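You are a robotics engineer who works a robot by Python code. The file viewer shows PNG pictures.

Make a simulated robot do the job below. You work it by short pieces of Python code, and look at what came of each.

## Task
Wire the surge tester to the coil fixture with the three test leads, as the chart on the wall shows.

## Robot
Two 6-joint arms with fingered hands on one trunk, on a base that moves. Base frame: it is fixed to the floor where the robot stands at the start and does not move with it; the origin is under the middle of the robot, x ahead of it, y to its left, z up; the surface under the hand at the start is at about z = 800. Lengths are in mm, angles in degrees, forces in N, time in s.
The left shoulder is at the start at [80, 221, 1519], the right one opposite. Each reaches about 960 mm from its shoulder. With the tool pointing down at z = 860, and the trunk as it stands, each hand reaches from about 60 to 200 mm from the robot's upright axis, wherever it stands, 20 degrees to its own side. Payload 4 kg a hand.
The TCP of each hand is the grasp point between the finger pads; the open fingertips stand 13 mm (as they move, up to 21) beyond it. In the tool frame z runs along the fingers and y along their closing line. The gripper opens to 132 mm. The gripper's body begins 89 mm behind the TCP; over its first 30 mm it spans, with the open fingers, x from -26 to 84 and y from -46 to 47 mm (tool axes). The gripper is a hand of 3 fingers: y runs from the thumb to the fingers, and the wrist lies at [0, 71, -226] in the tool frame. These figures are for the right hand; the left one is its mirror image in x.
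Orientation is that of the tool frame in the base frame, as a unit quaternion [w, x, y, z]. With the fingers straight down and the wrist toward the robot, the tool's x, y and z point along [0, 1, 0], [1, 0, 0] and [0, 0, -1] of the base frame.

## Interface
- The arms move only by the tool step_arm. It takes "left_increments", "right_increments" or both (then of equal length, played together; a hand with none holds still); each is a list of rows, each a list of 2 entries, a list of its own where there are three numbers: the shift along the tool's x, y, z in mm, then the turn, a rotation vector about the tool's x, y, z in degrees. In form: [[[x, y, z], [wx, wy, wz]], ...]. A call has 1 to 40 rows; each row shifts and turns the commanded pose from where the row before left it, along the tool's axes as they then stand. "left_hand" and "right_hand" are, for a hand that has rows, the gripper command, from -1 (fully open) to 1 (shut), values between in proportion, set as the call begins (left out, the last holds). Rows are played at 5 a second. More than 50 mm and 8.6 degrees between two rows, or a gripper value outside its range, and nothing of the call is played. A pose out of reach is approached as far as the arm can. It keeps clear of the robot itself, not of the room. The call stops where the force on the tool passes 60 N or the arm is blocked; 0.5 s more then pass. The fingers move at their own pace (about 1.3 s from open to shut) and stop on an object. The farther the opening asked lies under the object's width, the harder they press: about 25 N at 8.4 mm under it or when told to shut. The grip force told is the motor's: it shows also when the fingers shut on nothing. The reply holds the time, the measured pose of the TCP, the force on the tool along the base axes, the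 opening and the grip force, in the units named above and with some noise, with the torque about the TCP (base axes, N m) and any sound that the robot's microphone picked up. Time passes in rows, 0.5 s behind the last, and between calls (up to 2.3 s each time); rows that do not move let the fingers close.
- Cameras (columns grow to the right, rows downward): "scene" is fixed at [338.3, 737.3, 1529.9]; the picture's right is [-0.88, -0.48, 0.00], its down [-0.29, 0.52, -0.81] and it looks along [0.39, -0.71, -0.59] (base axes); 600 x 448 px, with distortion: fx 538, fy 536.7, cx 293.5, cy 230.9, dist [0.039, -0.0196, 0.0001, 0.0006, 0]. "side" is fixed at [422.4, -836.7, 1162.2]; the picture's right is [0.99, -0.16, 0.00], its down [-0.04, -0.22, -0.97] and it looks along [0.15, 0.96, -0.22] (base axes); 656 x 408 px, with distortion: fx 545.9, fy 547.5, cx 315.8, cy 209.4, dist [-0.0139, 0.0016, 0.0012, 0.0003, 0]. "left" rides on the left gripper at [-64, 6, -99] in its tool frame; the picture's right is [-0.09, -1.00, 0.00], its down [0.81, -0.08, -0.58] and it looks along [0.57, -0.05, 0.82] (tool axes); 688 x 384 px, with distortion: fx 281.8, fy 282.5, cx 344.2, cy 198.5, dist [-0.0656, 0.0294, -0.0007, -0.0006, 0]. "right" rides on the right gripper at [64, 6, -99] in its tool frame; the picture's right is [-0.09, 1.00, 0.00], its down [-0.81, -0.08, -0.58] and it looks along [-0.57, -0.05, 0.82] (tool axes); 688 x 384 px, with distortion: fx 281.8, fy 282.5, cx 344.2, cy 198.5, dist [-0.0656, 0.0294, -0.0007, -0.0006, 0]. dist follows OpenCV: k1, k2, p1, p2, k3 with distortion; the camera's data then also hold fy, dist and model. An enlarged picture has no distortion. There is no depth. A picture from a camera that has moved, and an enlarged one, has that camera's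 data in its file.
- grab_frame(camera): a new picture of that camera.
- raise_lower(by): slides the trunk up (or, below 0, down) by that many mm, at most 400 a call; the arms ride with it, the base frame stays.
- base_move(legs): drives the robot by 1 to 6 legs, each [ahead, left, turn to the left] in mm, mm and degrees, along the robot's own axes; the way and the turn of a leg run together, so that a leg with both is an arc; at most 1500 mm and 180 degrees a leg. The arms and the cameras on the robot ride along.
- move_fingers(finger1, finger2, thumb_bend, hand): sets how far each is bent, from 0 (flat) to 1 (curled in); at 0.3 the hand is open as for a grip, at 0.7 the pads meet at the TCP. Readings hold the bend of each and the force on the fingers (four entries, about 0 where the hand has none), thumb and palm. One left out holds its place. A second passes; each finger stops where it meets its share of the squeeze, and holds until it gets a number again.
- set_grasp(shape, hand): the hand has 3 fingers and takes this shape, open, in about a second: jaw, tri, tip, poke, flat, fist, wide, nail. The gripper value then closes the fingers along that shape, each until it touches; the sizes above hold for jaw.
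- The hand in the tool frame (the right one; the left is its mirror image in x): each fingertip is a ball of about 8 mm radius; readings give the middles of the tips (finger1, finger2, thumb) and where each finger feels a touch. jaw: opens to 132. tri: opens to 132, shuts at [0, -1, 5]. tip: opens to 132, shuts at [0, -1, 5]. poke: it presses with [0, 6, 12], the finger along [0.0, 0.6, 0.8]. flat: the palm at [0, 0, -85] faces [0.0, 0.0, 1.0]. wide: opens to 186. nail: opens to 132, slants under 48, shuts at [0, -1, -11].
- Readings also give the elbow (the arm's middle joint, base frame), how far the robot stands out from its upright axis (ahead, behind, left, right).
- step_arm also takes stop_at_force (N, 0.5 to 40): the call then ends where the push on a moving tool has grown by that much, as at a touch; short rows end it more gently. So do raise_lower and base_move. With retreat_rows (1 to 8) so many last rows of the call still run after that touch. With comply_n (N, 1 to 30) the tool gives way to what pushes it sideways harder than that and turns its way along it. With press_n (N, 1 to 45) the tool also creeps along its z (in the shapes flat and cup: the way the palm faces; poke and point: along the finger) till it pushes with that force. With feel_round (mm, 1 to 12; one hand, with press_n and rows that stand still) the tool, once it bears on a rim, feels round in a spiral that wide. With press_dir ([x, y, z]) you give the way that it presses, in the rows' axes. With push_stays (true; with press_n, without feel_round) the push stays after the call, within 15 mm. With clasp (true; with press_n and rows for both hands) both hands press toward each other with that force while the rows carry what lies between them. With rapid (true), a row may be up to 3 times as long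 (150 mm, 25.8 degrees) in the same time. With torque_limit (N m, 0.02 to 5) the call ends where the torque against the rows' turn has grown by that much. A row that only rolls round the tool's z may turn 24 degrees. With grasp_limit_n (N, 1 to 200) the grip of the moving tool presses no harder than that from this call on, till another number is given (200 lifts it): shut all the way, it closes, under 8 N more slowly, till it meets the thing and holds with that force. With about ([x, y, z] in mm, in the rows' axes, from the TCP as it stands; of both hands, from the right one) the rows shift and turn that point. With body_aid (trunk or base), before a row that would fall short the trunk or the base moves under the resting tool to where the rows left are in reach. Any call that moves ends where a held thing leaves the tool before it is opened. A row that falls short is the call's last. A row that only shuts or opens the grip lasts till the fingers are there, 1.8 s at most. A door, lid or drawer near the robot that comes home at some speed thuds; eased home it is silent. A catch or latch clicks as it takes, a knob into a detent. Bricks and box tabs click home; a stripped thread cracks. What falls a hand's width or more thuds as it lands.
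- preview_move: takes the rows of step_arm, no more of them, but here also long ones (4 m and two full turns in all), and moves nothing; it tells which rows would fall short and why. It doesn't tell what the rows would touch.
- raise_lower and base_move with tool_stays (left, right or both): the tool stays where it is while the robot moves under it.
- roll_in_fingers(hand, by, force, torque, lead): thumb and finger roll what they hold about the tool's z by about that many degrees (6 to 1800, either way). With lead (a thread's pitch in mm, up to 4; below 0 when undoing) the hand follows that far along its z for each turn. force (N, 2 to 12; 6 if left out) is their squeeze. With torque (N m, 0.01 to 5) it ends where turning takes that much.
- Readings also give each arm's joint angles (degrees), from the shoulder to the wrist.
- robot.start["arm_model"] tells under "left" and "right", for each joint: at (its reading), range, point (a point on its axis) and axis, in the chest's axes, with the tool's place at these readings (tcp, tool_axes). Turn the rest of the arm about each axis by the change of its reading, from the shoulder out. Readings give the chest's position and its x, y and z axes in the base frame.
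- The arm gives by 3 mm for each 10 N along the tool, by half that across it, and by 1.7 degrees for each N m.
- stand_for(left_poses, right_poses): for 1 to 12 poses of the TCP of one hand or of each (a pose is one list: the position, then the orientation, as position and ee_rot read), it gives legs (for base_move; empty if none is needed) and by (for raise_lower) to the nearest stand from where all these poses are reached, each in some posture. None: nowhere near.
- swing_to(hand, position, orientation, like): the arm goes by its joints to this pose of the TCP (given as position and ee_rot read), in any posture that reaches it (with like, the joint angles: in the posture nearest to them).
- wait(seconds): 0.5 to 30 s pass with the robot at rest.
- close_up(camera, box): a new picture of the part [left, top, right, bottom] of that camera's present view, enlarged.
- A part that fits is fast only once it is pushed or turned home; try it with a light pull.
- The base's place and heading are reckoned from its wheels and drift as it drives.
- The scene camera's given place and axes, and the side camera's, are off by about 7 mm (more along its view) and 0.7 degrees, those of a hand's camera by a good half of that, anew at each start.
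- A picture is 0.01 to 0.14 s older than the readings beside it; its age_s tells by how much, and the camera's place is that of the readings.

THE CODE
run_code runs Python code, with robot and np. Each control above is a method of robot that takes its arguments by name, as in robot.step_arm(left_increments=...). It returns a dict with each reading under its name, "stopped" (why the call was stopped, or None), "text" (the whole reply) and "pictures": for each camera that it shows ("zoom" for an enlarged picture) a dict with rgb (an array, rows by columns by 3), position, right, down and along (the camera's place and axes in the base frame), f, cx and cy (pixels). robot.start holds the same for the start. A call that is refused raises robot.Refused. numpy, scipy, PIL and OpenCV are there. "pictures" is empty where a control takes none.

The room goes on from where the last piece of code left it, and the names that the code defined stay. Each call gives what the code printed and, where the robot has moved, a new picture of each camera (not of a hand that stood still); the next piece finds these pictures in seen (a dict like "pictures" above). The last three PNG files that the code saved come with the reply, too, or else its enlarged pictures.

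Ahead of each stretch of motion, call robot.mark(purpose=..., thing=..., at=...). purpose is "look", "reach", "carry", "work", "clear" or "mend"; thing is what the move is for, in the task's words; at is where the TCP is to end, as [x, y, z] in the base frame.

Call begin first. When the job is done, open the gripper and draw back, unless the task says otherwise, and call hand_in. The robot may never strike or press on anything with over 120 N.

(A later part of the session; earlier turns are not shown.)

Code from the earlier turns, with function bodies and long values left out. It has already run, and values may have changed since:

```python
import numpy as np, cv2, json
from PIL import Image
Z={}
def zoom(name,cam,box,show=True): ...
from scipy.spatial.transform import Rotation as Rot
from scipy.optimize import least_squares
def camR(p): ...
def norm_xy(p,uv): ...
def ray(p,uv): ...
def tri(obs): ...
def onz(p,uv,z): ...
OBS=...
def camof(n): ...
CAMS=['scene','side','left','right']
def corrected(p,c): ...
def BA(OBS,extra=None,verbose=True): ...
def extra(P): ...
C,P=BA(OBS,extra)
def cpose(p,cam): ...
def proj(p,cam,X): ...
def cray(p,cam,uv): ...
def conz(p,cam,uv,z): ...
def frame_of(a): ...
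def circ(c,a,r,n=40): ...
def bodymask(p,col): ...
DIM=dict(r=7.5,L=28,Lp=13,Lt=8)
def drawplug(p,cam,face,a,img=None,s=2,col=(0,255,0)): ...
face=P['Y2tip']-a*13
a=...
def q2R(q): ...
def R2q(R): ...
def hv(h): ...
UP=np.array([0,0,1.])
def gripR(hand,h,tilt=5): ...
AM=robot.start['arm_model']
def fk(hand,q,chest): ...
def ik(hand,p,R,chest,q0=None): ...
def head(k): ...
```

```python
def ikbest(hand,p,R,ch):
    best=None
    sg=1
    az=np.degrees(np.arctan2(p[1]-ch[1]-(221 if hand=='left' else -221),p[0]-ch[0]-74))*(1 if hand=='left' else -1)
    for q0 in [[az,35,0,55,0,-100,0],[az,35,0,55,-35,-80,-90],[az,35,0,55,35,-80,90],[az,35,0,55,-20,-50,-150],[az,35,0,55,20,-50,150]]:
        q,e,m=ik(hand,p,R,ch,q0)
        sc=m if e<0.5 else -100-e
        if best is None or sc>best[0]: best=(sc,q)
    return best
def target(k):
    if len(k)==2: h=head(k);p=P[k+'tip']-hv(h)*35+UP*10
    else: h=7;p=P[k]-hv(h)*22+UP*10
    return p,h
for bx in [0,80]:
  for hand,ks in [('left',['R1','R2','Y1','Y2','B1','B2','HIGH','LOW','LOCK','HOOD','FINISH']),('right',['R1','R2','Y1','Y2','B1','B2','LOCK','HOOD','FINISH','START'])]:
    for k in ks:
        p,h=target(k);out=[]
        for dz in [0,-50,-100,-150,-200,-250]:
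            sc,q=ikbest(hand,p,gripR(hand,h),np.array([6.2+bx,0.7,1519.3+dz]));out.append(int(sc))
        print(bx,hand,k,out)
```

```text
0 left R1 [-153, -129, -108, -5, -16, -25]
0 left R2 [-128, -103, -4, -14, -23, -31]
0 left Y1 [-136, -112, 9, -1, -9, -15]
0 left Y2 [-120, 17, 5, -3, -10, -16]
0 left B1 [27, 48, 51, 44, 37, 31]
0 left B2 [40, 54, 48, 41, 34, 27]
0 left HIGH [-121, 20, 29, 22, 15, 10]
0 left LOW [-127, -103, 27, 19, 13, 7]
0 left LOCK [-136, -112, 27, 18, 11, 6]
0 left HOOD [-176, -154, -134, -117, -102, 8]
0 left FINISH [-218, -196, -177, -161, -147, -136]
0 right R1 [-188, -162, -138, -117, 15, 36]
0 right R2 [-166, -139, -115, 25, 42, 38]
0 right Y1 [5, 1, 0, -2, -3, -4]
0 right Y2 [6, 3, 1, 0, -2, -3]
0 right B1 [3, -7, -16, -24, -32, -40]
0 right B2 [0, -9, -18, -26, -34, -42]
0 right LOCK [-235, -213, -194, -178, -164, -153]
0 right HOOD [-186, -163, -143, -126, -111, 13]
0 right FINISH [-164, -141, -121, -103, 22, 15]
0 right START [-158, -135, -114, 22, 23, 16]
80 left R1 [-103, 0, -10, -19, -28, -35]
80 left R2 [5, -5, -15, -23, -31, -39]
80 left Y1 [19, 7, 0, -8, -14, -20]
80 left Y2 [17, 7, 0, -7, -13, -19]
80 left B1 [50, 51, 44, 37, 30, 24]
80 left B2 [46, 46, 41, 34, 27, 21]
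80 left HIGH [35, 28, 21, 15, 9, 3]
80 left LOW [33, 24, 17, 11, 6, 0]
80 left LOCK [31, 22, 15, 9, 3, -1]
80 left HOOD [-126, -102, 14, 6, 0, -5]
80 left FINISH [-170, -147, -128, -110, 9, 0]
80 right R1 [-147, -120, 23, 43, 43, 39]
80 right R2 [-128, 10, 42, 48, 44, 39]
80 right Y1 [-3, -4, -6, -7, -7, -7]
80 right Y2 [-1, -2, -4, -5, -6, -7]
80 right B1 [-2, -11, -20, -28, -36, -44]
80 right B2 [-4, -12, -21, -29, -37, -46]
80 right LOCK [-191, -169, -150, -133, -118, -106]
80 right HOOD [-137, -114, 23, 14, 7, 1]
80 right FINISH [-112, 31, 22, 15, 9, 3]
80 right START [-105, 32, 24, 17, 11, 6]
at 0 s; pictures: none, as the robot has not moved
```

```python
mL=AM['left']
S0=np.array(mL['point'][1]);E0=np.array(mL['point'][3]);W0=np.array(mL['point'][5]);J1=np.array(mL['point'][0])
RT0=np.array(mL['tool_axes']).T
wT=RT0.T@(W0-np.array(mL['tcp']));a6T=RT0.T@np.array(mL['axis'][6]);print(wT,a6T*100)
L1=np.linalg.norm(E0-S0);L2=np.linalg.norm(W0-E0);print(L1,L2)
ang=lambda v:np.degrees(np.arctan2(v[2],v[0]))
A1=ang(E0-S0);A2=ang(W0-E0);print(A1,A2)
MY=np.diag([1,-1,1.]);MX=np.diag([-1,1,1.])
def aik(hand,p,R,ch):
    p=np.array(p)-ch
    if hand=='right': p=MY@p;R=MY@R@MX
    W=p+R@wT;d=W-S0;q1=np.degrees(np.arctan2(d[1],d[0]));r=np.hypot(d[0],d[1]);D=np.hypot(r,d[2])
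    if D>L1+L2-0.01: return None,-(D-L1-L2)-100
    el=np.degrees(np.arctan2(d[2],r));a=np.degrees(np.arccos((L1**2+D**2-L2**2)/(2*L1*D)));b=np.degrees(np.arccos((L2**2+D**2-L1**2)/(2*L2*D)))
    u1=el-a;u2=el+b
    q2=mL['at'][1]+u1-A1;q4=mL['at'][3]+(u2-u1)-(A2-A1)
    Ra=Rot.from_euler('z',q1,degrees=True).as_matrix()@Rot.from_euler('y',-(u2-A2),degrees=True).as_matrix()
    M=Ra.T@R@RT0.T
    a4=np.array(mL['axis'][4]);a4/=np.linalg.norm(a4);a5=np.array([0,-1.,0]);a6=np.array(mL['axis'][6]);a6/=np.linalg.norm(a6)
    v=M@a6;q6=-np.degrees(np.arccos(np.clip(v@a4,-1,1)))
    R5=Rot.from_rotvec(a5*np.radians(q6-mL['at'][5])).as_matrix();w=R5@a6
    def sa(x,y,n):
        x=x-n*(x@n);y=y-n*(y@n);return np.degrees(np.arctan2(np.cross(x,y)@n,x@y))
    q5=sa(w,v,a4);R4=Rot.from_rotvec(a4*np.radians(q5)).as_matrix();R6=(R4@R5).T@M
    q7=sa(a5,R6@a5,a6)
    q=np.array([q1,q2,0,q4,q5,q6,q7]);rg=np.array(mL['range']);idx=[0,1,4,5,6]
    m=min(np.min((q-rg[:,0])[idx]),np.min((rg[:,1]-q)[idx]),(q4-20)*0.7)
    return q,m
p,h=target('B1');print(aik('left',p,gripR('left',h),np.array([6.2,.7,1419.3])),aik('right',p,gripR('right',h),np.array([6.2,.7,1419.3])))
def rolled(hand,h,roll,tilt=5): return Rot.from_rotvec(hv(h)*np.radians(roll)).as_matrix()@gripR(hand,h,tilt)
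DZ=np.arange(-300,61,20)
def bestm(hand,k,bx,by):
    p,h=target(k);b=(-999,0)
    R=gripR(hand,h)
    for dz in DZ:
        m=aik(hand,p,R,np.array([6.2+bx,.7+by,1519.3+dz]))[1]
        if m>b[0]: b=(m,dz)
    return b
KS=['R1','R2','Y1','Y2','B1','B2','HIGH','LOW','LOCK','HOOD','FINISH','START']
print('            ',' '.join('%9s'%k for k in KS))
for bx in [0,70]:
  for by in [-300,-200,-100,0,100,200,300]:
    for hand in ['left','right']:
        print('%3d %4d %5s'%(bx,by,hand),' '.join(('%4d/%4d'%bestm(hand,k,bx,by) if bestm(hand,k,bx,by)[0]>0 else '    -    ') for k in KS))
```

```text
[  -0.    70.7 -225.7] [ -0.   64.3 -76.6]
376.9204160031664 344.10063934843254
-47.34388125171724 -2.765119071630525
(array([ -48.6,   24.2,    0. ,   63.5,  -33. ,  -63.1, -114.8]), np.float64(30.454896736000855)) (array([  -6.8,   17.7,    0. ,   73.2,   -4.5, -131.2,    0.8]), np.float64(-16.197211997390326))
                    R1        R2        Y1        Y2        B1        B2      HIGH       LOW      LOCK      HOOD    FINISH     START
  0 -300  left     -         -        3/ -60    6/ -20   29/  60   33/  60   18/-300   24/-300   25/-260   22/-200   17/-200   14/-220
  0 -300 right     -         -       16/-220   17/-160    4/-100    7/ -60     -         -         -         -         -         -    
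  0 -200  left     -         -        6/ -40    7/ -20   40/ -20   44/ -20   26/-240   24/-220   23/-200   19/-180   12/-220    8/-280
  0 -200 right     -         -       10/ -80   11/ -20    5/ -40    9/   0     -         -         -         -         -         -    
  0 -100  left     -        1/ -80    9/ -60    9/ -20   44/-120   46/-100   25/-180   24/-160   21/-160   13/-200    6/-300     -    
  0 -100 right     -         -         -         -        7/   0   12/  40     -         -         -         -        3/-300   12/-300
  0    0  left     -        1/ -80    9/-100    9/ -80   40/-180   39/-160   23/-140   21/-140   17/-140    7/-240     -         -    
  0    0 right   18/-300   28/-300   10/  40   14/  60    9/  20   12/  60     -         -         -        9/-300   16/-240   17/-240
  0  100  left     -        3/ -80    6/-180   10/-140   32/-280   33/-240   18/-120   16/-140   13/-180     -         -         -    
  0  100 right   28/-220   32/-180   25/  20   28/  40   10/  20   12/  60     -         -         -       16/-220   20/-200   23/-220
  0  200  left     -         -        2/-300    7/-260    5/-300   13/-300   13/-140   10/-180    5/-240     -         -         -    
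  0  200 right   23/-100   27/ -60   34/ -20   38/ -20   10/   0   13/  40    5/-300   10/-240   14/-220   21/-180   24/-220   25/-240
  0  300  left     -         -         -         -         -         -        7/-220    3/-300     -         -         -         -    
  0  300 right   14/   0   16/  20   40/ -80   44/ -80   10/ -40   13/   0   14/-200   17/-180   20/-160   25/-180   26/-240   26/-300
 70 -300  left    2/-160    4/-100   10/  20   10/  40   35/  60   40/  60   30/-240   30/-180   30/-160   27/-100   21/-100   19/-100
 70 -300 right     -         -       23/-160   24/-120    8/ -40   10/   0     -         -         -         -         -         -    
 70 -200  left    2/-100    7/ -40   11/  20   12/  40   46/ -20   50/ -20   31/-140   31/-120   29/-100   23/ -80   18/-100   13/-120
 70 -200 right     -         -       18/ -40   20/   0   11/  20   11/  40     -         -         -         -        6/-280   11/-220
 70 -100  left    3/ -60    6/   0   11/   0   13/  20   47/ -80   47/ -60   30/ -80   28/ -80   26/ -60   19/ -80   12/-140    7/-200
 70 -100 right    5/-300   17/-300    6/  60    4/  60   13/  60   10/  60     -         -         -        6/-260   14/-160   17/-140
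 70    0  left    5/ -40    7/   0   12/ -20   14/   0   41/-120   41/-100   27/ -60   24/ -60   22/ -60   13/-120    4/-240     -    
 70    0 right   32/-300   36/-280    2/  60    4/  60   10/  60    7/  60     -         -         -       14/-160   20/-120   22/-120
 70  100  left    6/ -40    9/   0   12/ -80   14/ -60   34/-200   34/-180   23/ -40   19/ -60   16/ -80    6/-200     -         -    
 70  100 right   34/-160   37/-140   26/  60   29/  60   12/  60    9/  60     -        7/-220   11/-180   21/-100   26/-100   27/-120
 70  200  left    2/ -60    6/ -20   11/-180   13/-160   20/-300   24/-300   17/ -60   15/ -80   11/-120     -         -         -    
 70  200 right   29/ -40   33/ -40   37/  20   41/   0   15/  60   14/  60   12/-160   15/-120   19/-100   26/ -80   29/-100   30/-140
 70  300  left    2/-120    5/ -80     -        0/-300     -         -       12/-100    9/-140    4/-220     -         -         -    
 70  300 right   20/  40   24/  60   44/ -60   47/ -40   16/  20   18/  40   17/ -80   21/ -80   23/ -80   29/-100   32/-140   32/-180
at 0 s; pictures: none, as the robot has not moved
```

```python
res=[]
for bx in [40,60,80,100]:
  for by in [240,270,300,330,360]:
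    for dz in [-100,-80,-60,-40,-20,0]:
        ch=np.array([6.2+bx,.7+by,1519.3+dz])
        ms=[aik('right',target(k)[0]-UP*3*(len(k)==2),gripR('right',target(k)[1]),ch)[1] for k in KS]
        res.append((min(ms),bx,by,dz,np.round(ms).astype(int).tolist()))
res.sort(reverse=True)
for r in res[:14]: print(r)
zoom('sd_leg','side',[120,200,330,407])
for uv in [(489,258),(456,446)]: print('edge',conz(Z['scene0'],'scene',uv,799))
for uv in [(171,155),(217,405),(626,346)]: print('edge',conz(Z['side0'],'side',uv,799))
print(robot.stand_for(right_poses=[list(target(k)[0])+R2q(gripR('right',target(k)[1])) for k in KS]))
```

```text
(np.float64(9.657596381672164), 100, 330, -20, [11, 14, 43, 46, 10, 10, 17, 22, 25, 26, 20, 13])
(np.float64(7.208651259313413), 100, 300, -20, [17, 20, 45, 47, 7, 7, 12, 19, 23, 26, 21, 16])
(np.float64(6.502396828094675), 80, 330, -40, [10, 12, 44, 45, 7, 7, 16, 21, 24, 25, 18, 11])
(np.float64(6.421316549683027), 100, 330, -40, [11, 13, 46, 44, 6, 6, 22, 25, 27, 30, 24, 18])
(np.float64(5.370377589527486), 100, 330, 0, [12, 15, 40, 43, 14, 13, 12, 18, 21, 22, 15, 5])
(np.float64(5.273839760005586), 100, 360, -20, [5, 7, 41, 44, 13, 12, 21, 25, 27, 26, 17, 9])
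(np.float64(4.957931646606994), 100, 360, -40, [5, 7, 44, 42, 9, 9, 23, 26, 29, 29, 22, 15])
(np.float64(4.685549629957393), 100, 360, -60, [5, 6, 43, 39, 6, 6, 20, 23, 26, 32, 25, 19])
(np.float64(4.2199180170629935), 100, 300, 0, [19, 21, 41, 44, 11, 11, 4, 14, 19, 22, 16, 10])
(np.float64(4.089322828404903), 80, 360, -40, [4, 6, 42, 43, 10, 9, 20, 24, 26, 25, 16, 6])
(np.float64(4.024408012664566), 80, 300, -40, [15, 17, 45, 48, 4, 4, 11, 18, 22, 25, 20, 14])
(np.float64(3.924428871888196), 100, 300, -40, [16, 19, 47, 47, 4, 4, 17, 23, 26, 29, 25, 20])
(np.float64(3.8566097565614825), 80, 360, -60, [4, 5, 44, 40, 6, 6, 23, 25, 28, 28, 20, 13])
(np.float64(3.739754445336259), 100, 270, -20, [23, 26, 46, 49, 5, 5, 4, 15, 20, 26, 22, 18])
sd_leg (412, 656, 3) 1085.9 509.1 18.8
edge [ 401.4 -278.8  799. ]
edge [346.4 206.9 799. ]
edge [ 129.4 2101.1  799. ]
edge [ 401.8 -259.2  799. ]
edge [ 974.5 -201.1  799. ]
{'stopped': None, 'text': 'legs: [[225.0, 375.0, 0.0]]\nby: -100.0', 'legs': [[225.0, 375.0, 0.0]], 'by': -100.0, 'pictures': {}}
at 0 s; pictures: scene, side, sd_leg.png
```

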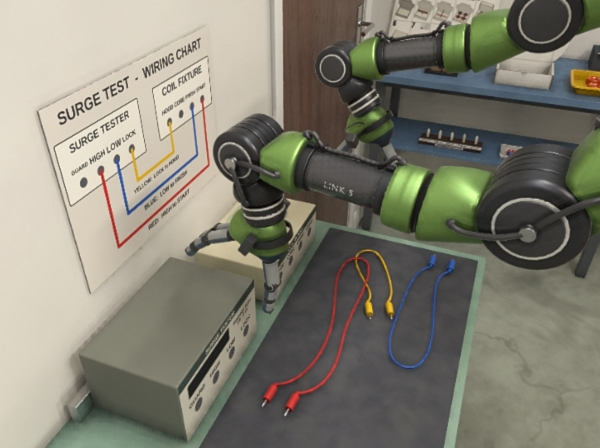

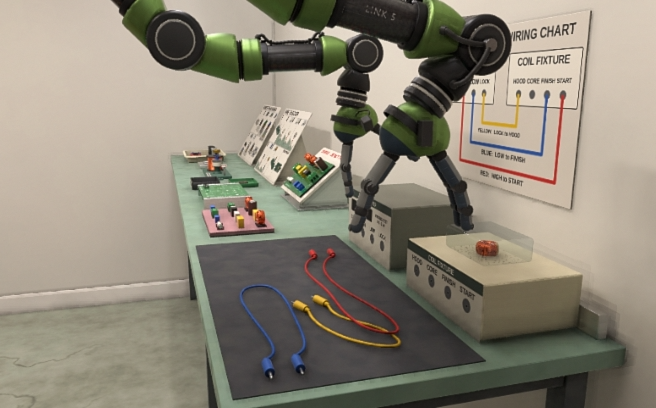

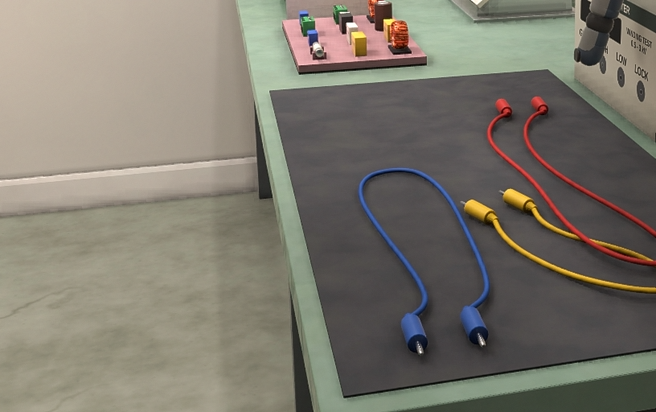

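```python
zoom('r_base','right',[0,0,160,120])
zoom('sd_far','side',[170,90,370,245])
res=[]
for bx in [90,100,110,120,130,140]:
  for by in [300,315,330,345,360]:
    for dz in [0]:
        ch=np.array([6.2+bx,.7+by,1519.3+dz])
        ms=[aik('right',target(k)[0]-UP*3*(len(k)==2),gripR('right',target(k)[1]),ch)[1] for k in KS]
        res.append((round(float(min(ms)),1),bx,by,dz,np.round(ms).astype(int).tolist()))
res.sort(reverse=True)
for r in res[:8]: print(r)
for nm,uv in [('pink',(210,236)),('pink',(274,233)),('pink',(203,213)),('disp',(296,211)),('disp',(280,196)),('pcb',(200,200)),('pcb',(250,197))]: print(nm,conz(Z['side0'],'side',uv,800))
```

```text
r_base (382, 688, 3) 863.4 1131.6 627.6
sd_far (412, 656, 3) 1450.8 450.0 317.3
(13.0, 120, 330, 0, [13, 16, 42, 44, 13, 13, 18, 23, 26, 27, 20, 14])
(12.9, 130, 330, 0, [14, 17, 43, 45, 13, 13, 20, 25, 28, 29, 23, 17])
(12.7, 140, 330, 0, [15, 18, 44, 46, 13, 13, 23, 27, 30, 31, 25, 20])
(11.8, 110, 315, 0, [16, 19, 42, 44, 12, 12, 12, 19, 22, 25, 19, 12])
(11.7, 120, 315, 0, [17, 20, 43, 45, 12, 12, 16, 21, 25, 27, 21, 16])
(11.5, 140, 345, 0, [11, 14, 43, 45, 14, 14, 24, 27, 30, 31, 24, 19])
(11.5, 130, 315, 0, [17, 21, 44, 46, 12, 12, 18, 23, 27, 29, 24, 19])
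(11.4, 140, 315, 0, [18, 22, 45, 47, 11, 12, 21, 26, 29, 31, 26, 21])
pink [374.5 471.2 800. ]
pink [530.9 475.6 800. ]
pink [348.1 722.1 800. ]
disp [615.1 708.1 800. ]
disp [590.1 934.3 800. ]
pcb [331.4 907.6 800. ]
pcb [491.3 932.2 800. ]
at 0 s; pictures: r_base.png, sd_far.png
```

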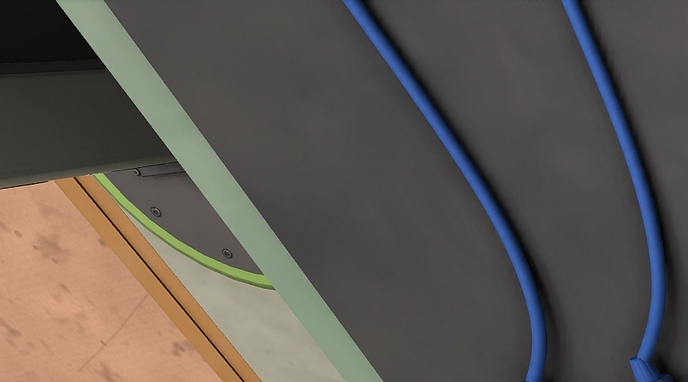

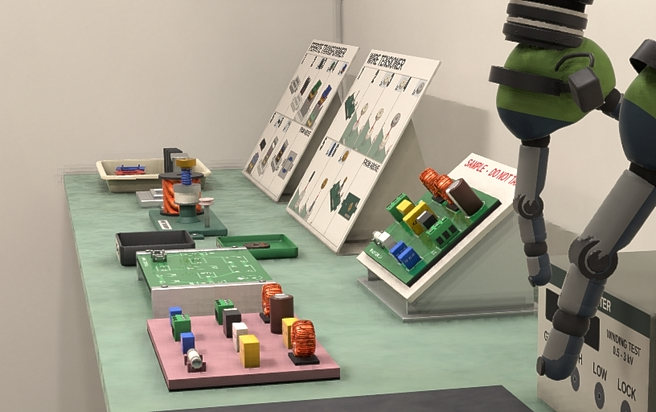

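```python
LAST={}
KEYS=['time','right_position','right_ee_rot','right_contact_force','right_wrist_torque','right_finger_gap','right_grip_force','right_bend','right_finger forces','right_fingertips','right_joint angles','chest position','stopped']
def rec(r,show=True):
    global LAST
    LAST=r
    if show:
        for k in KEYS:
            if k in r: print(k,':',r[k])
        for l in r['text'].split('\n'):
            if not any(l.startswith(k) for k in ['left_','right_','time','trunk','robot x','stands','chest']): print('  >',l)
        for k in r:
            if k.startswith('right_') and k not in KEYS and k not in ('right_shape','right_elbow'): print(k,':',r[k])
    return r
def pose(): return np.array(LAST['right_position'],float),q2R(LAST['right_ee_rot'])
robot.mark(purpose='reach',thing='red test lead',at=[647,493,984])
r=rec(robot.base_move(legs=[[84,229,35]]))
print(r['robot x, y, heading'],r['left_position'],r['chest axes'])
```

```text
time : 3.0
right_position : [628.6, 516.4, 985.8]
right_ee_rot : [-0.002, 0.442, 0.897, -0.002]
right_contact_force : [0.3, -0.4, 0.1]
right_wrist_torque : [0.01, 0.01, -0.01]
right_finger_gap : 131.9
right_grip_force : 0.0
right_bend : [0.3, 0.3, 0.3]
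right_finger forces : [0.0, 0.1, 0.0, 0.1, 0.0, 0.0]
right_fingertips : [[12.7, 74.6, 4.7], [-12.0, 74.4, 4.6], [0.1, -75.3, 4.1]]
right_joint angles : [-4.8, 55.2, 0.0, 20.2, 3.4, -115.3, 5.2]
chest position : [9.0, 245.6, 1518.7]
stopped : None
[5.4, 245.3, 37.7] [444.6, 863.6, 988.5] [[0.7918, 0.6107, -0.0037], [-0.6107, 0.7918, 0.0004], [0.0032, 0.002, 1.0]]
at 3 s; pictures: scene, right, left, side
```

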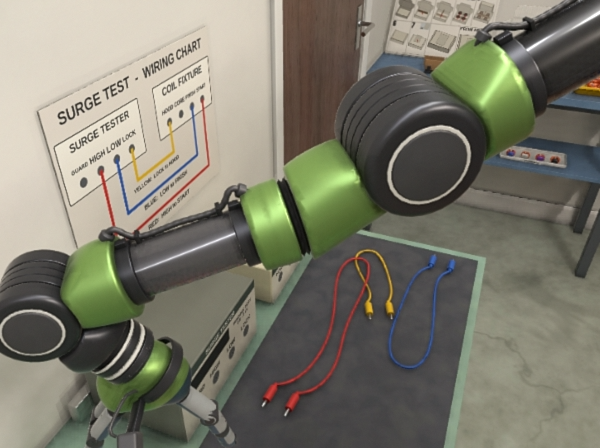

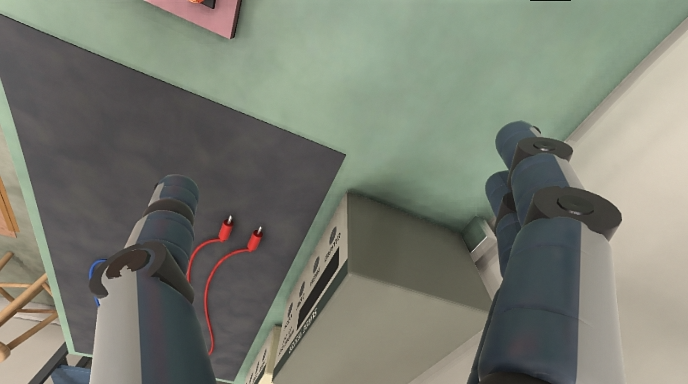

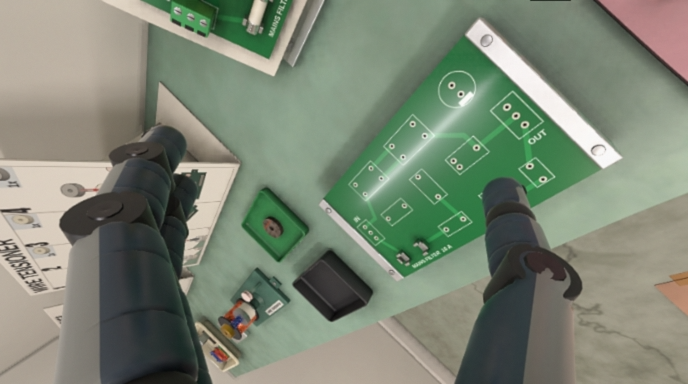

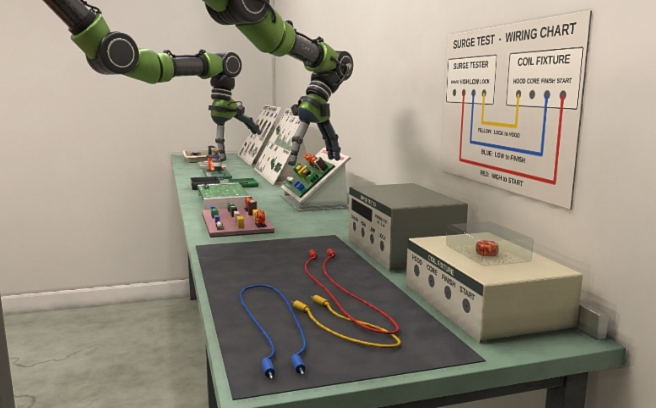

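```python
def hz(name,box,show=True):
    p=zoom(name,'right',box,show);p['tcp']=pose();return p
Z['h1']=dict(seen['right']);Z['h1']['tcp']=pose()
hz('h1a',[190,190,290,270])
hz('h1b',[270,140,370,330])
zoom('sd_t2','side',[335,185,425,275])
p,R=pose()
for n in ['h1','h1a','h1b']:
    print(R.T@(Z[n]['position']-p),(R.T@camR(Z[n])*1000).T.tolist())
```

```text
h1a (382, 688, 3) 1323.3 840.7 40.0
h1b (382, 688, 3) 560.1 392.8 116.6
sd_t2 (412, 656, 3) 2502.4 33.4 111.6
[ 63.6   7.2 -99.4] [[-90.68414069867313, 995.8104711989529, -3.1987616764718525], [-814.000745214159, -75.94352122690316, -575.8839625952893], [-573.6597161346066, -49.595692518157726, 817.5346398581573]]
[ 63.6   7.2 -99.4] [[-90.68414069867313, 995.8104711989529, -3.1987616764718525], [-814.000745214159, -75.94352122690316, -575.8839625952893], [-573.6597161346066, -49.595692518157726, 817.5346398581573]]
[ 63.6   7.2 -99.4] [[-90.68414069867313, 995.8104711989529, -3.1987616764718525], [-814.000745214159, -75.94352122690316, -575.8839625952893], [-573.6597161346066, -49.595692518157726, 817.5346398581573]]
at 3 s; pictures: h1a.png, h1b.png, sd_t2.png
```

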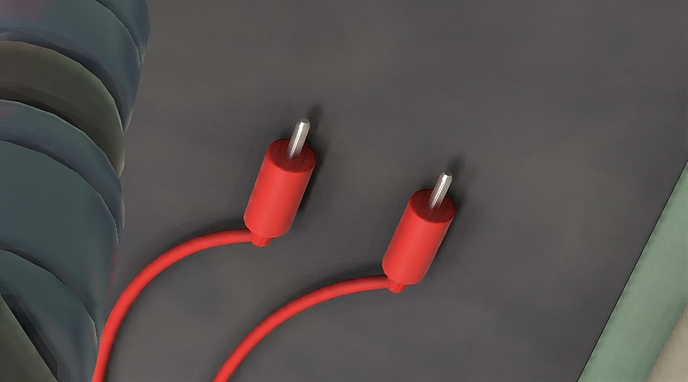

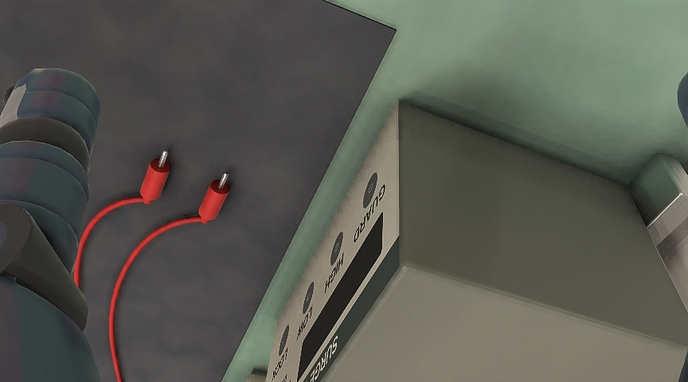

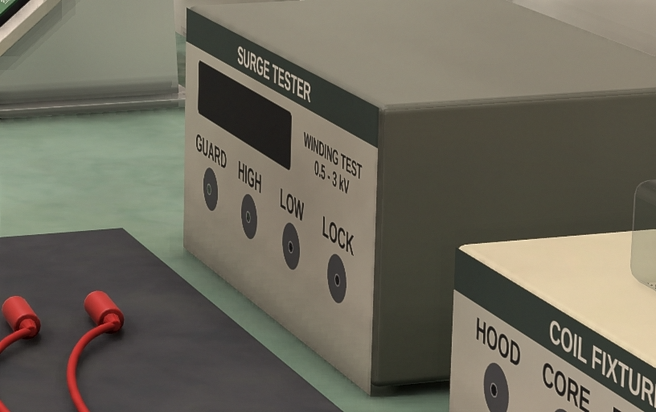

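```python
def add(k,n,uv): OBS.setdefault(k,[]).append((n,uv))
add('R1tip','h1a',(447,175));add('R2tip','h1a',(304,121.5));add('matT','h1b',(396.5,29.5))
add('GUARD','h1b',(371,190));add('HIGH','h1b',(336,249));add('LOW','h1b',(308,298));add('LOCK','h1b',(284,339))
add('GUARD','sd_t2',(209,189));add('HOOD','sd_f',(169.5,111));P['HOOD']=P['HOOD']
def grp(n): return n[:2] if False else ''.join(c for c in n.split('_')[0] if c.isdigit()) if n[0]=='h' else None
CEN=np.array([600,100,0.])
T=np.zeros(3);HN={}
def Tapply(T,o,R):
    Q=Rot.from_euler('z',T[2],degrees=True).as_matrix();return Q@(o-CEN)+CEN+np.array([T[0],T[1],0]),Q@R
def full_pose(n,C,T,HN):
    p=Z[n]
    if n[0]=='h':
        o,R=corrected(p,C['right']);g=grp(n)
        if g in HN: o=o+HN[g][:3];R=Rot.from_rotvec(np.radians(HN[g][3:])).as_matrix()@R
        return o,R
    return Tapply(T,*corrected(p,C[camof(n)]))
TOBS=[]  # (picture, uv, point in tool frame, sigma mm)
def BA2(verbose=True):
    global C,T,HN,P
    names=[k for k,o in OBS.items() if len(o)>1 or k=='HOOD']
    gs=sorted({grp(n) for k in names for n,_ in OBS[k] if n[0]=='h'})
    X0=np.array([P[k] if k in P else tri(OBS[k])[0] for k in names])
    data=[(i,n,norm_xy(Z[n],uv)) for i,k in enumerate(names) for n,uv in OBS[k]]
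    pics={n for _,n,_ in data}
    def unpack(x):
        return dict(zip(CAMS,x[:24].reshape(4,6))),x[24:27],dict(zip(gs,x[27:27+6*len(gs)].reshape(-1,6))),x[27+6*len(gs):].reshape(-1,3)
    def res(x):
        C_,T_,H_,X=unpack(x);r=[];fp={n:full_pose(n,C_,T_,H_) for n in pics}
        for i,n,m in data:
            o,R=fp[n];q=R.T@(X[i]-o);sig=max(1.5/Z[n]['f'],0.0006);r+=list((q[:2]/q[2]-m)/sig)
        for j,c in enumerate(CAMS):
            s=1 if j<2 else 0.55
            r+=list(C_[c][:3]/(np.array([4,4,7])*s))+list(C_[c][3:]/(0.45*s))
        r+=list(T_/np.array([15,15,1.5]))
        for g in gs: r+=list(H_[g]/np.array([.3,.3,.3,.08,.08,.08]))
        D=dict(zip(names,X));r+=extra(D)
        r+=list((D['HOOD']-D['CORE']-(D['CORE']-D['START'])/2)/0.2)+list((D['FINISH']-(D['CORE']+D['START'])/2)/0.2)
        r+=list((D['HIGH']-(D['GUARD']+D['LOW'])/2)/0.2)+list((D['LOW']-(D['HIGH']+D['LOCK'])/2)/0.2)
        r+=[(np.mean([D[k][2] for k in D if k.endswith('tip')])-D['matT'][2]-6.5)/0.5]
        return np.array(r)
    x0=np.r_[np.concatenate([C[c] for c in CAMS]),T,np.concatenate([HN.get(g,np.zeros(6)) for g in gs]),X0.ravel()]
    s=least_squares(res,x0,loss='soft_l1',f_scale=2)
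    C,T,HN,X=unpack(s.x);P.update(dict(zip(names,X)))
    if verbose:
        for c in C: print(c,np.round(C[c],2).tolist())
        print('T',np.round(T,2).tolist());print({g:np.round(v,2).tolist() for g,v in HN.items()})
        r=res(s.x);j=0
        for k in names:
            n=len(OBS[k]);print(k,P[k],r[j:j+2*n]);j+=2*n
BA2()
def npose(n): return full_pose(n,C,T,HN)
def nproj(n,X):
    p=Z[n];o,R=npose(n);q=(np.atleast_2d(X)-o)@R;m=q[:,:2]/q[:,2:]
    if p.get('dist') is not None:
        k1,k2,p1,p2,k3=p['dist'];r2=(m**2).sum(1,keepdims=True);x,y=m[:,:1],m[:,1:]
        m=m*(1+k1*r2+k2*r2**2+k3*r2**3)+np.c_[2*p1*x*y+p2*(r2+2*x*x),p1*(r2+2*y*y)+2*p2*x*y]
    return m*np.array([p['f'],p.get('fy',p['f'])])+np.array([p['cx'],p['cy']])
def nray(n,uv):
    o,R=npose(n);m=norm_xy(Z[n],uv);d=R@np.array([m[0],m[1],1]);return o,d/np.linalg.norm(d)
def nonz(n,uv,z):
    o,d=nray(n,uv);return o+d*(z-o[2])/d[2]
```

```text
scene [1.46, -1.73, -5.47, 0.65, 0.35, 0.17]
side [0.22, 3.52, 3.15, 0.08, 0.06, -0.27]
left [-0.46, 0.26, -3.12, -0.03, 0.22, -0.03]
right [0.15, -0.81, 1.05, -0.09, -0.06, 0.13]
T [2.96, 17.56, 1.25]
{'1': [-0.0, -0.01, 0.06, -0.03, -0.0, -0.0]}
GUARD [703.6 376.2 842.2] [ 0.5 -0.3  0.2 -0.3  0.  -0.4  0.4  0.1]
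HIGH [711.3 321.8 842.2] [-0.2 -0.2 -0.3 -0.9  0.2  0.3  0.8 -0.5]
LOW [719.  267.4 842.2] [-0.3  0.4 -0.   0.1  0.4 -0.3  0.5  0. ]
LOCK [726.7 213.2 842.2] [-0.7 -0.  -0.4  0.3  0.7 -0.3  0.2  1.2]
CORE [756.3   4.8 842.9] [ 0.1 -0.1 -0.  -0.1]
FINISH [764.2 -49.7 842.9] [-0.1 -0.1  0.1  0.2]
START [ 772.  -104.1  842.9] [-0.2  0.1 -0.6  0.   0.   0.5]
Tcorner [731.6 173.3 929.2] [-0.5  0.4  1.  -0.2 -1.7  0.2]
Fcorner [ 778.1 -143.1  889.4] [ 0.3 -0.1  0.4  0.1 -0.3 -0.5]
matF [ 763.7 -193.6  802.3] [-0.2 -0.  -0.1  0.2 -0.3 -0. ]
matT [672.6 453.4 802.3] [-0.6 -0.5 -0.2  0.9  0.3  1.1]
B1tip [ 516.6 -208.1  809.2] [ 0.2 -0.6 -0.   0.1  0.  -0.2]
B2tip [ 477.6 -213.   809. ] [-0.1 -0.8 -0.2  0.1 -0.  -0.2]
B1back [ 510.4 -159.9  809.9] [-0.4  0.4 -0.1  0.2]
B2back [ 471.4 -164.7  810.4] [ 0.3  0.4  0.2 -0. ]
Y1tip [560.   46.3 809.1] [ 0.2  0.   0.2 -0.2]
Y2tip [525.   26.3 809.1] [ 0.4  0.1  0.5 -0.3]
Y1back [583.    4.2 810.1] [-0.2  0.  -0.1  0.3]
Y2back [548.5 -15.  810. ] [-0.2 -0.  -0.2  0.2]
R1tip [631.9 311.4 809.4] [-0.1 -0.1 -0.1 -0.1]
R2tip [592.2 308.7 809.5] [-0.3 -0.1 -0.3 -0.2 -0.7 -0.2]
R1back [636.1 262.7 810.1] [-0.   0.1  0.3  0.3  1.   0.4]
R2back [596.4 259.6 810.2] [ 0.   0.3  0.1 -0.   0.5  0.1]
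HOOD [748.4  59.2 842.9] [-0.   0.1]
at 3 s; pictures: none, as the robot has not moved
```

```python
def rows_from(poses,p0,R0):
    rows=[]
    for p,R in poses:
        rows.append([np.round(R0.T@(p-p0),3).tolist(),np.round(np.degrees(Rot.from_matrix(R0.T@R).as_rotvec()),4).tolist()]);p0,R0=p,R
    return rows
def bez(pts,t):
    pts=[np.array(p,float) for p in pts]
    while len(pts)>1: pts=[a*(1-t)+b*t for a,b in zip(pts,pts[1:])]
    return pts[0]
def ease(t,k=0.6): return (1-k)*t+k*(3*t*t-2*t**3)
def yaw_of(R): return np.degrees(np.arctan2(-R[1,0],-R[0,0]))
def RZ(a): return Rot.from_euler('z',a,degrees=True).as_matrix()
def path(ctrl,R1,n=None,p0R0=None,rot=(0,1),vmax=35,wmax=8.2):
    p0,R0=p0R0 or pose()
    h0,h1=yaw_of(R0),yaw_of(R1)
    h0=(h0+130)%360-130;h1=(h1+130)%360-130
    A,B=RZ(-h0)@R0,RZ(-h1)@R1;dv=Rot.from_matrix(B@A.T).as_rotvec()
    for m in ([n] if n else range(2,41)):
        ps=[]
        for i in range(1,m+1):
            t=ease(i/m);s=ease(np.clip((i/m-rot[0])/(rot[1]-rot[0]),0,1),0.4)
            ps.append((bez([p0]+list(ctrl),t),RZ(h0+(h1-h0)*s)@Rot.from_rotvec(dv*s).as_matrix()@A))
        rows=rows_from(ps,p0,R0)
        if max(np.linalg.norm(r[0]) for r in rows)<=vmax and max(np.linalg.norm(r[1]) for r in rows)<=wmax: break
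    return rows,ps
def margins(ps):
    ch=np.array(LAST['chest position']);A=np.array(LAST['chest axes']).T
    return [int(aik('right',A.T@(p-ch),A.T@R,np.zeros(3))[1]) for p,R in ps]
def gv(gap): return float(1-2*gap/132)
def F(x): return [float(round(v,1)) for v in x]
h=head('R1');print(h)
g=P['R1tip']-hv(h)*35;g[2]=862
rows,ps=path([[630,330,975],g],gripR('right',h))
print(len(rows),margins(ps))
print(robot.preview_move(right_increments=rows)['text'])
```

```text
95.03084090020064
22 [-1, -4, -6, -8, -9, -8, -6, -3, 0, 5, 11, 17, 23, 30, 37, 43, 47, 43, 35, 27, 19, 12]
right hand would fall short: row 1, 2, 3, 4, 5, 6, 7, 8, 9, 10, 11, 12, 13, 14, 15, 16 (row 1: joint 5 at its end (1 is at the shoulder); short by 5.0 mm and 2.0 degrees; another posture of the arm reaches the last pose; with body_aid the robot looks for a place from which the rows are in reach)
right fingertips at the last pose, as now bent (base frame): [[561.0, 256.0, 857.0], [559.0, 280.0, 859.0], [708.0, 281.0, 860.0]]
at 3 s; pictures: scene, side
```

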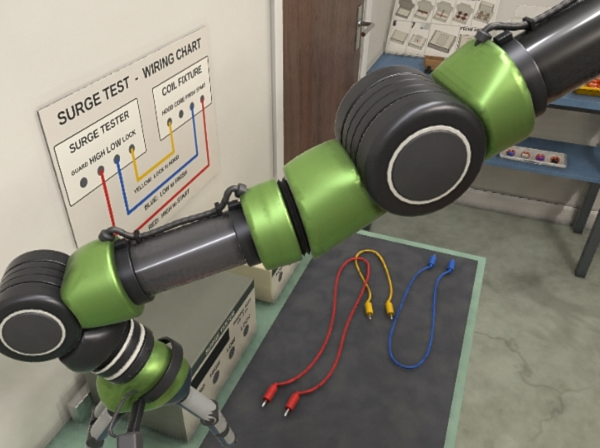

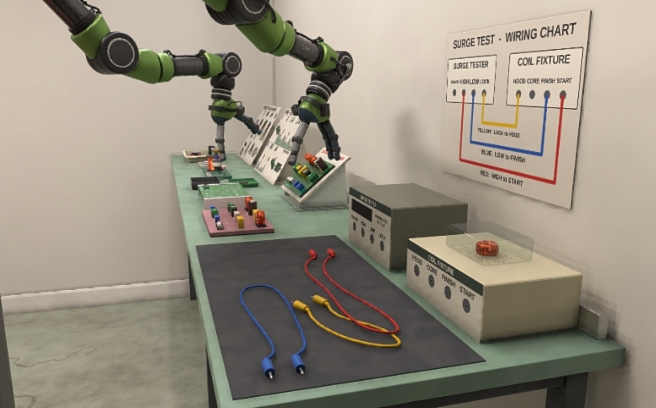

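```python
def joints(p,R):
    ch=np.array(LAST['chest position']);A=np.array(LAST['chest axes']).T
    return aik('right',A.T@(p-ch),A.T@R,np.zeros(3))
def leaned(ps,amp,az,end=1.0):
    out=[];n=len(ps)
    for i,(p,R) in enumerate(ps):
        s=min((i+1)/n/end,1);w=np.sin(np.pi*s**0.7)
        out.append((p,Rot.from_rotvec(hv(az-90)*np.radians(amp*w)).as_matrix()@R))
    return out
rows,ps=path([[640,400,930],g],gripR('right',h),n=24)
ps=leaned(ps,14,35,0.8);rows=rows_from(ps,*pose())
print(margins(ps),max(np.linalg.norm(r[1]) for r in rows))
print(joints(*pose()),joints(*ps[-1]),joints(ps[-1][0]-45*UP,ps[-1][1]))
print(robot.preview_move(right_increments=rows)['text'])
print([F(p) for p,R in ps[::3]])
```

```text
[-4, -5, -4, -4, -2, 0, 1, 4, 7, 11, 15, 20, 24, 29, 35, 40, 44, 44, 44, 43, 35, 27, 19, 12] 7.43368609035921
(None, np.float64(-103.71023899997232)) (array([  17.3,    1.6,    0. ,   84.9,   -8.2,  -47. , -159.4]), np.float64(12.571007941874768)) (array([  17.3,    3.4,    0. ,   75.2,   -9.5,  -39.1, -157.6]), np.float64(14.38661252074823))
right hand would fall short: row 1, 2, 3, 4, 5, 6, 7, 8, 9, 10, 11, 12, 13, 14, 15, 16, 17, 18, 19 (row 1: joint 5 at its end (1 is at the shoulder); short by 5.0 mm and 6.0 degrees; another posture of the arm reaches the last pose; with body_aid the robot looks for a place from which the rows are in reach)
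right fingertips at the last pose, as now bent (base frame): [[561.0, 256.0, 857.0], [559.0, 280.0, 859.0], [708.0, 282.0, 860.0]]
[[629.0, 511.8, 983.6], [630.9, 490.4, 973.2], [633.1, 460.1, 958.3], [635.0, 424.0, 940.1], [636.2, 385.2, 920.2], [636.5, 347.3, 900.3], [636.1, 313.5, 882.2], [635.3, 287.6, 868.1]]
at 3 s; pictures: scene, side
```

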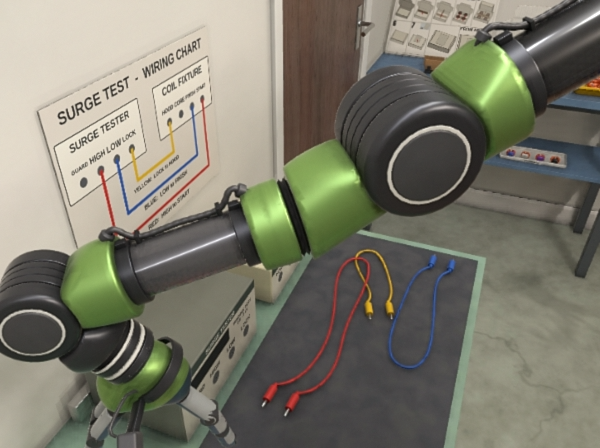

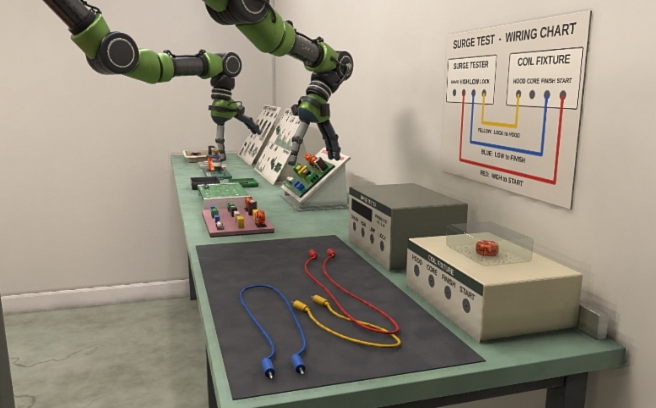

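```python
def fkw(q):
    ch=np.array(LAST['chest position']);A=np.array(LAST['chest axes']).T
    p,R,pts=fk('right',q,np.zeros(3));return A@p+ch,A@R
def jpath(p1,R1,n,lead=None):
    q0=np.array(LAST['right_joint angles']);q1=joints(p1,R1)[0]
    p0,R0=pose();a,A=fkw(q0);b,B=fkw(q1)
    d0,d1=p0-a,p1-b;r0=Rot.from_matrix(R0@A.T).as_rotvec();r1=Rot.from_matrix(R1@B.T).as_rotvec();ps=[]
    for i in range(1,n+1):
        t=ease(i/n,0.4);q=q0+(q1-q0)*t
        if lead is not None: q=q+np.array(lead)*np.sin(np.pi*t)
        p,R=fkw(q);ps.append((p+d0*(1-t)+d1*t,Rot.from_rotvec(r0*(1-t)+r1*t).as_matrix()@R))
    return rows_from(ps,p0,R0),ps
rows,ps=jpath(g,gripR('right',h),23)
print(max(np.linalg.norm(r[1]) for r in rows),max(np.linalg.norm(r[0]) for r in rows))
for p,R in ps[::2]: print(F(p),np.round(R[:,2],2).tolist(),round(yaw_of(R)))
print(robot.preview_move(right_increments=rows)['text'])
```

```text
8.577347543967191 20.431845584772805
[632.6, 519.4, 976.5] [-0.0, 0.06, -1.0] -49
[640.7, 524.8, 957.1] [-0.01, 0.2, -0.98] -41
[647.3, 526.6, 939.0] [-0.03, 0.34, -0.94] -30
[650.4, 522.0, 923.2] [-0.06, 0.47, -0.88] -16
[649.1, 508.8, 909.5] [-0.12, 0.55, -0.83] 0
[644.1, 486.2, 896.6] [-0.18, 0.58, -0.79] 15
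[637.3, 455.2, 884.0] [-0.23, 0.56, -0.8] 30
[631.4, 418.3, 872.1] [-0.25, 0.49, -0.83] 46
[628.4, 378.7, 862.7] [-0.23, 0.39, -0.89] 62
[628.7, 339.9, 857.8] [-0.18, 0.29, -0.94] 76
[631.4, 304.9, 857.9] [-0.09, 0.18, -0.98] 87
[634.9, 276.5, 862.0] [-0.01, 0.09, -1.0] 95
every row is in reach
right fingertips at the last pose, as now bent (base frame): [[561.0, 256.0, 857.0], [559.0, 280.0, 859.0], [708.0, 281.0, 860.0]]
at 3 s; pictures: scene, side
```

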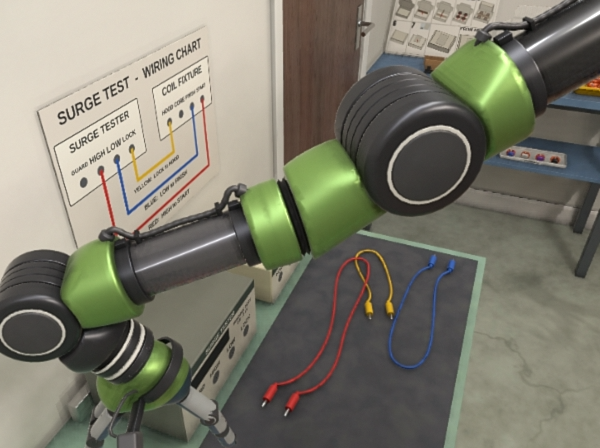

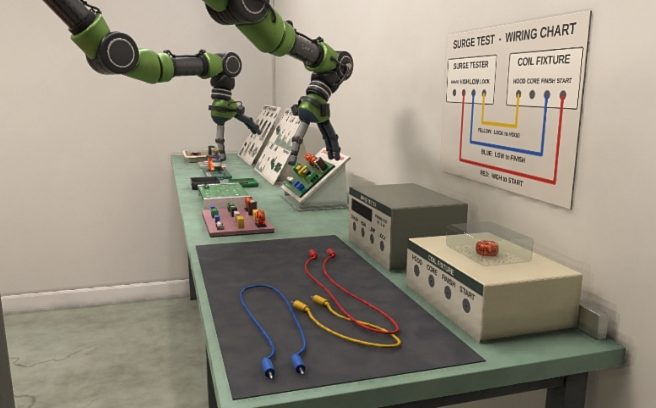

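```python
def cost(x):
    lead=[x[0],x[1],0,x[2],x[3],x[4],x[5]]
    _,ps=jpath(g,gripR('right',h),12,lead);p0=pose()[0];r=[]
    for i,(p,R) in enumerate(ps):
        t=ease((i+1)/12,0.4);ref=bez([p0,[620,390,960],g],t)
        r+=list((p-ref)/10)+list(R[:2,2]*10)
    q0=np.array(LAST['right_joint angles']);q1=joints(g,gripR('right',h))[0]
    for t in [.1,.25,.5]:
        q5=q0[5]+(q1[5]-q0[5])*t+x[4]*np.sin(np.pi*t);r.append(3*min(0,q5-(-115+min(25*t,7))))
    return np.r_[r,np.array(x)*0.01]
s=least_squares(cost,np.zeros(6));x=s.x;print(x)
lead=[x[0],x[1],0,x[2],x[3],x[4],x[5]]
rows,ps=jpath(g,gripR('right',h),25,lead)
print(max(np.linalg.norm(r[1]) for r in rows),max(np.linalg.norm(r[0]) for r in rows))
for p,R in ps[::2]: print(F(p),np.round(R[:,2],2).tolist(),round(yaw_of(R)))
t=robot.preview_move(right_increments=rows)['text'];print(t)
if t.startswith('every row') and max(np.linalg.norm(r[1]) for r in rows)<8.6:
    robot.mark(purpose='reach',thing='red test lead, first plug',at=F(g))
    r=rec(robot.step_arm(right_increments=rows,right_hand=gv(24)));CMD=ps[-1];print(F(CMD[0]),R2q(CMD[1]))
```

```text
[-10.   -8.   20.8 -38.5 -15.  -11.9]
7.8971371806497075 18.821340175449784
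[633.6, 516.3, 979.3] [0.02, 0.02, -1.0] -47
[642.3, 513.2, 967.2] [0.06, 0.07, -1.0] -35
[647.0, 503.4, 957.8] [0.09, 0.1, -0.99] -21
[646.6, 484.9, 951.6] [0.09, 0.1, -0.99] -5
[641.7, 457.2, 947.7] [0.07, 0.08, -0.99] 11
[634.6, 422.9, 943.8] [0.04, 0.03, -1.0] 26
[627.5, 386.5, 937.5] [-0.01, -0.03, -1.0] 40
[622.4, 352.9, 927.0] [-0.05, -0.07, -1.0] 54
[620.1, 325.7, 912.3] [-0.08, -0.09, -0.99] 66
[620.6, 306.3, 895.6] [-0.1, -0.07, -0.99] 77
[623.7, 293.3, 880.2] [-0.08, -0.02, -1.0] 86
[628.8, 284.2, 868.8] [-0.05, 0.04, -1.0] 91
[634.9, 276.5, 862.0] [-0.01, 0.09, -1.0] 95
every row is in reach
right fingertips at the last pose, as now bent (base frame): [[561.0, 256.0, 857.0], [559.0, 280.0, 859.0], [708.0, 282.0, 860.0]]
time : 9.1
right_position : [634.7, 276.5, 864.2]
right_ee_rot : [-0.029, 0.737, -0.675, -0.031]
right_contact_force : [0.6, 0.2, -0.2]
right_wrist_torque : [0.02, 0.0, 0.01]
right_finger_gap : 24.4
right_grip_force : 0.1
right_bend : [0.63, 0.63, 0.62]
right_finger forces : [0.0, 0.1, 0.0, 0.0, 0.0, 0.0]
right_fingertips : [[11.4, 19.6, 4.6], [-11.9, 19.6, 5.5], [0.3, -21.3, 3.6]]
right_joint angles : [17.8, 0.8, 0.0, 86.5, -8.0, -47.4, -160.0]
chest position : [6.9, 247.0, 1518.2]
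stopped : None
  > right joints allow a turn about the tool's z of: [140.0, 0.0]
[634.9, 276.5, 862.0] [-0.029460174544457117, 0.7367572391597382, -0.6747489307821043, -0.03216751575638633]
at 9 s; pictures: scene, right, side
```

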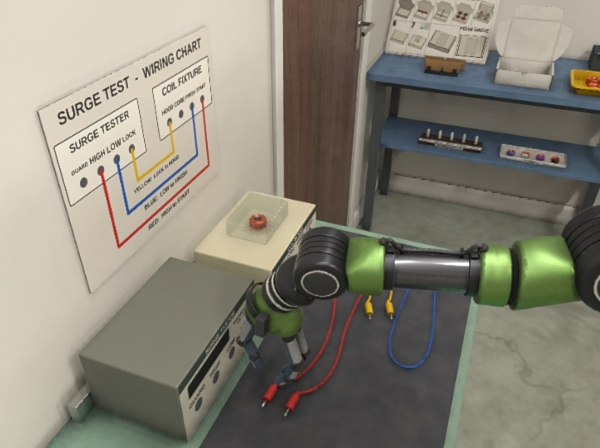

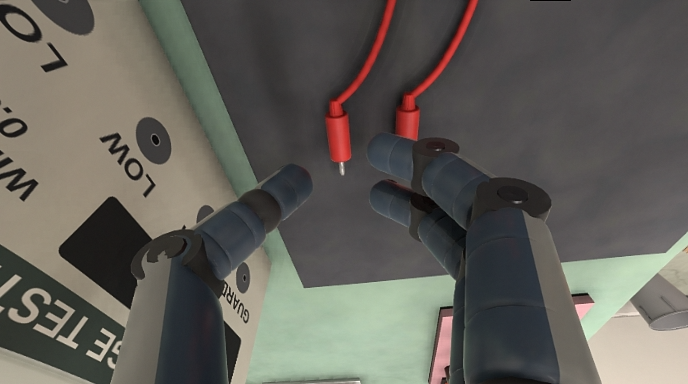

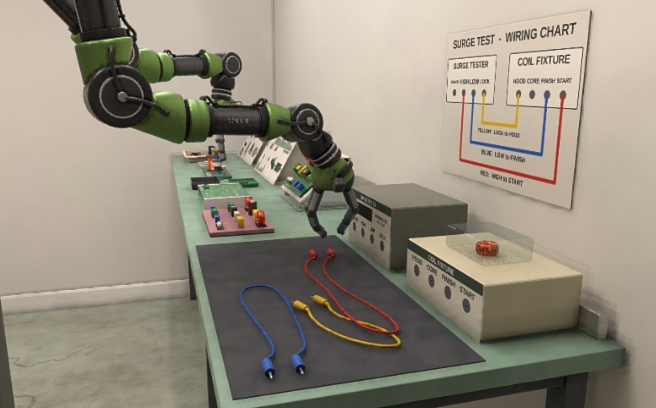

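```python
Z['h2']=dict(seen['right']);Z['h2']['tcp']=pose()
hz('h2_a',[300,85,430,185])
hz('h2_b',[110,100,330,310])
zoom('sd_h2','side',[285,170,385,270])
```

```text
h2_a (382, 688, 3) 1062.2 263.8 433.0
h2_b (382, 688, 3) 496.6 570.0 178.7
sd_h2 (412, 656, 3) 2252.0 248.6 162.2
at 9 s; pictures: h2_a.png, h2_b.png, sd_h2.png
```

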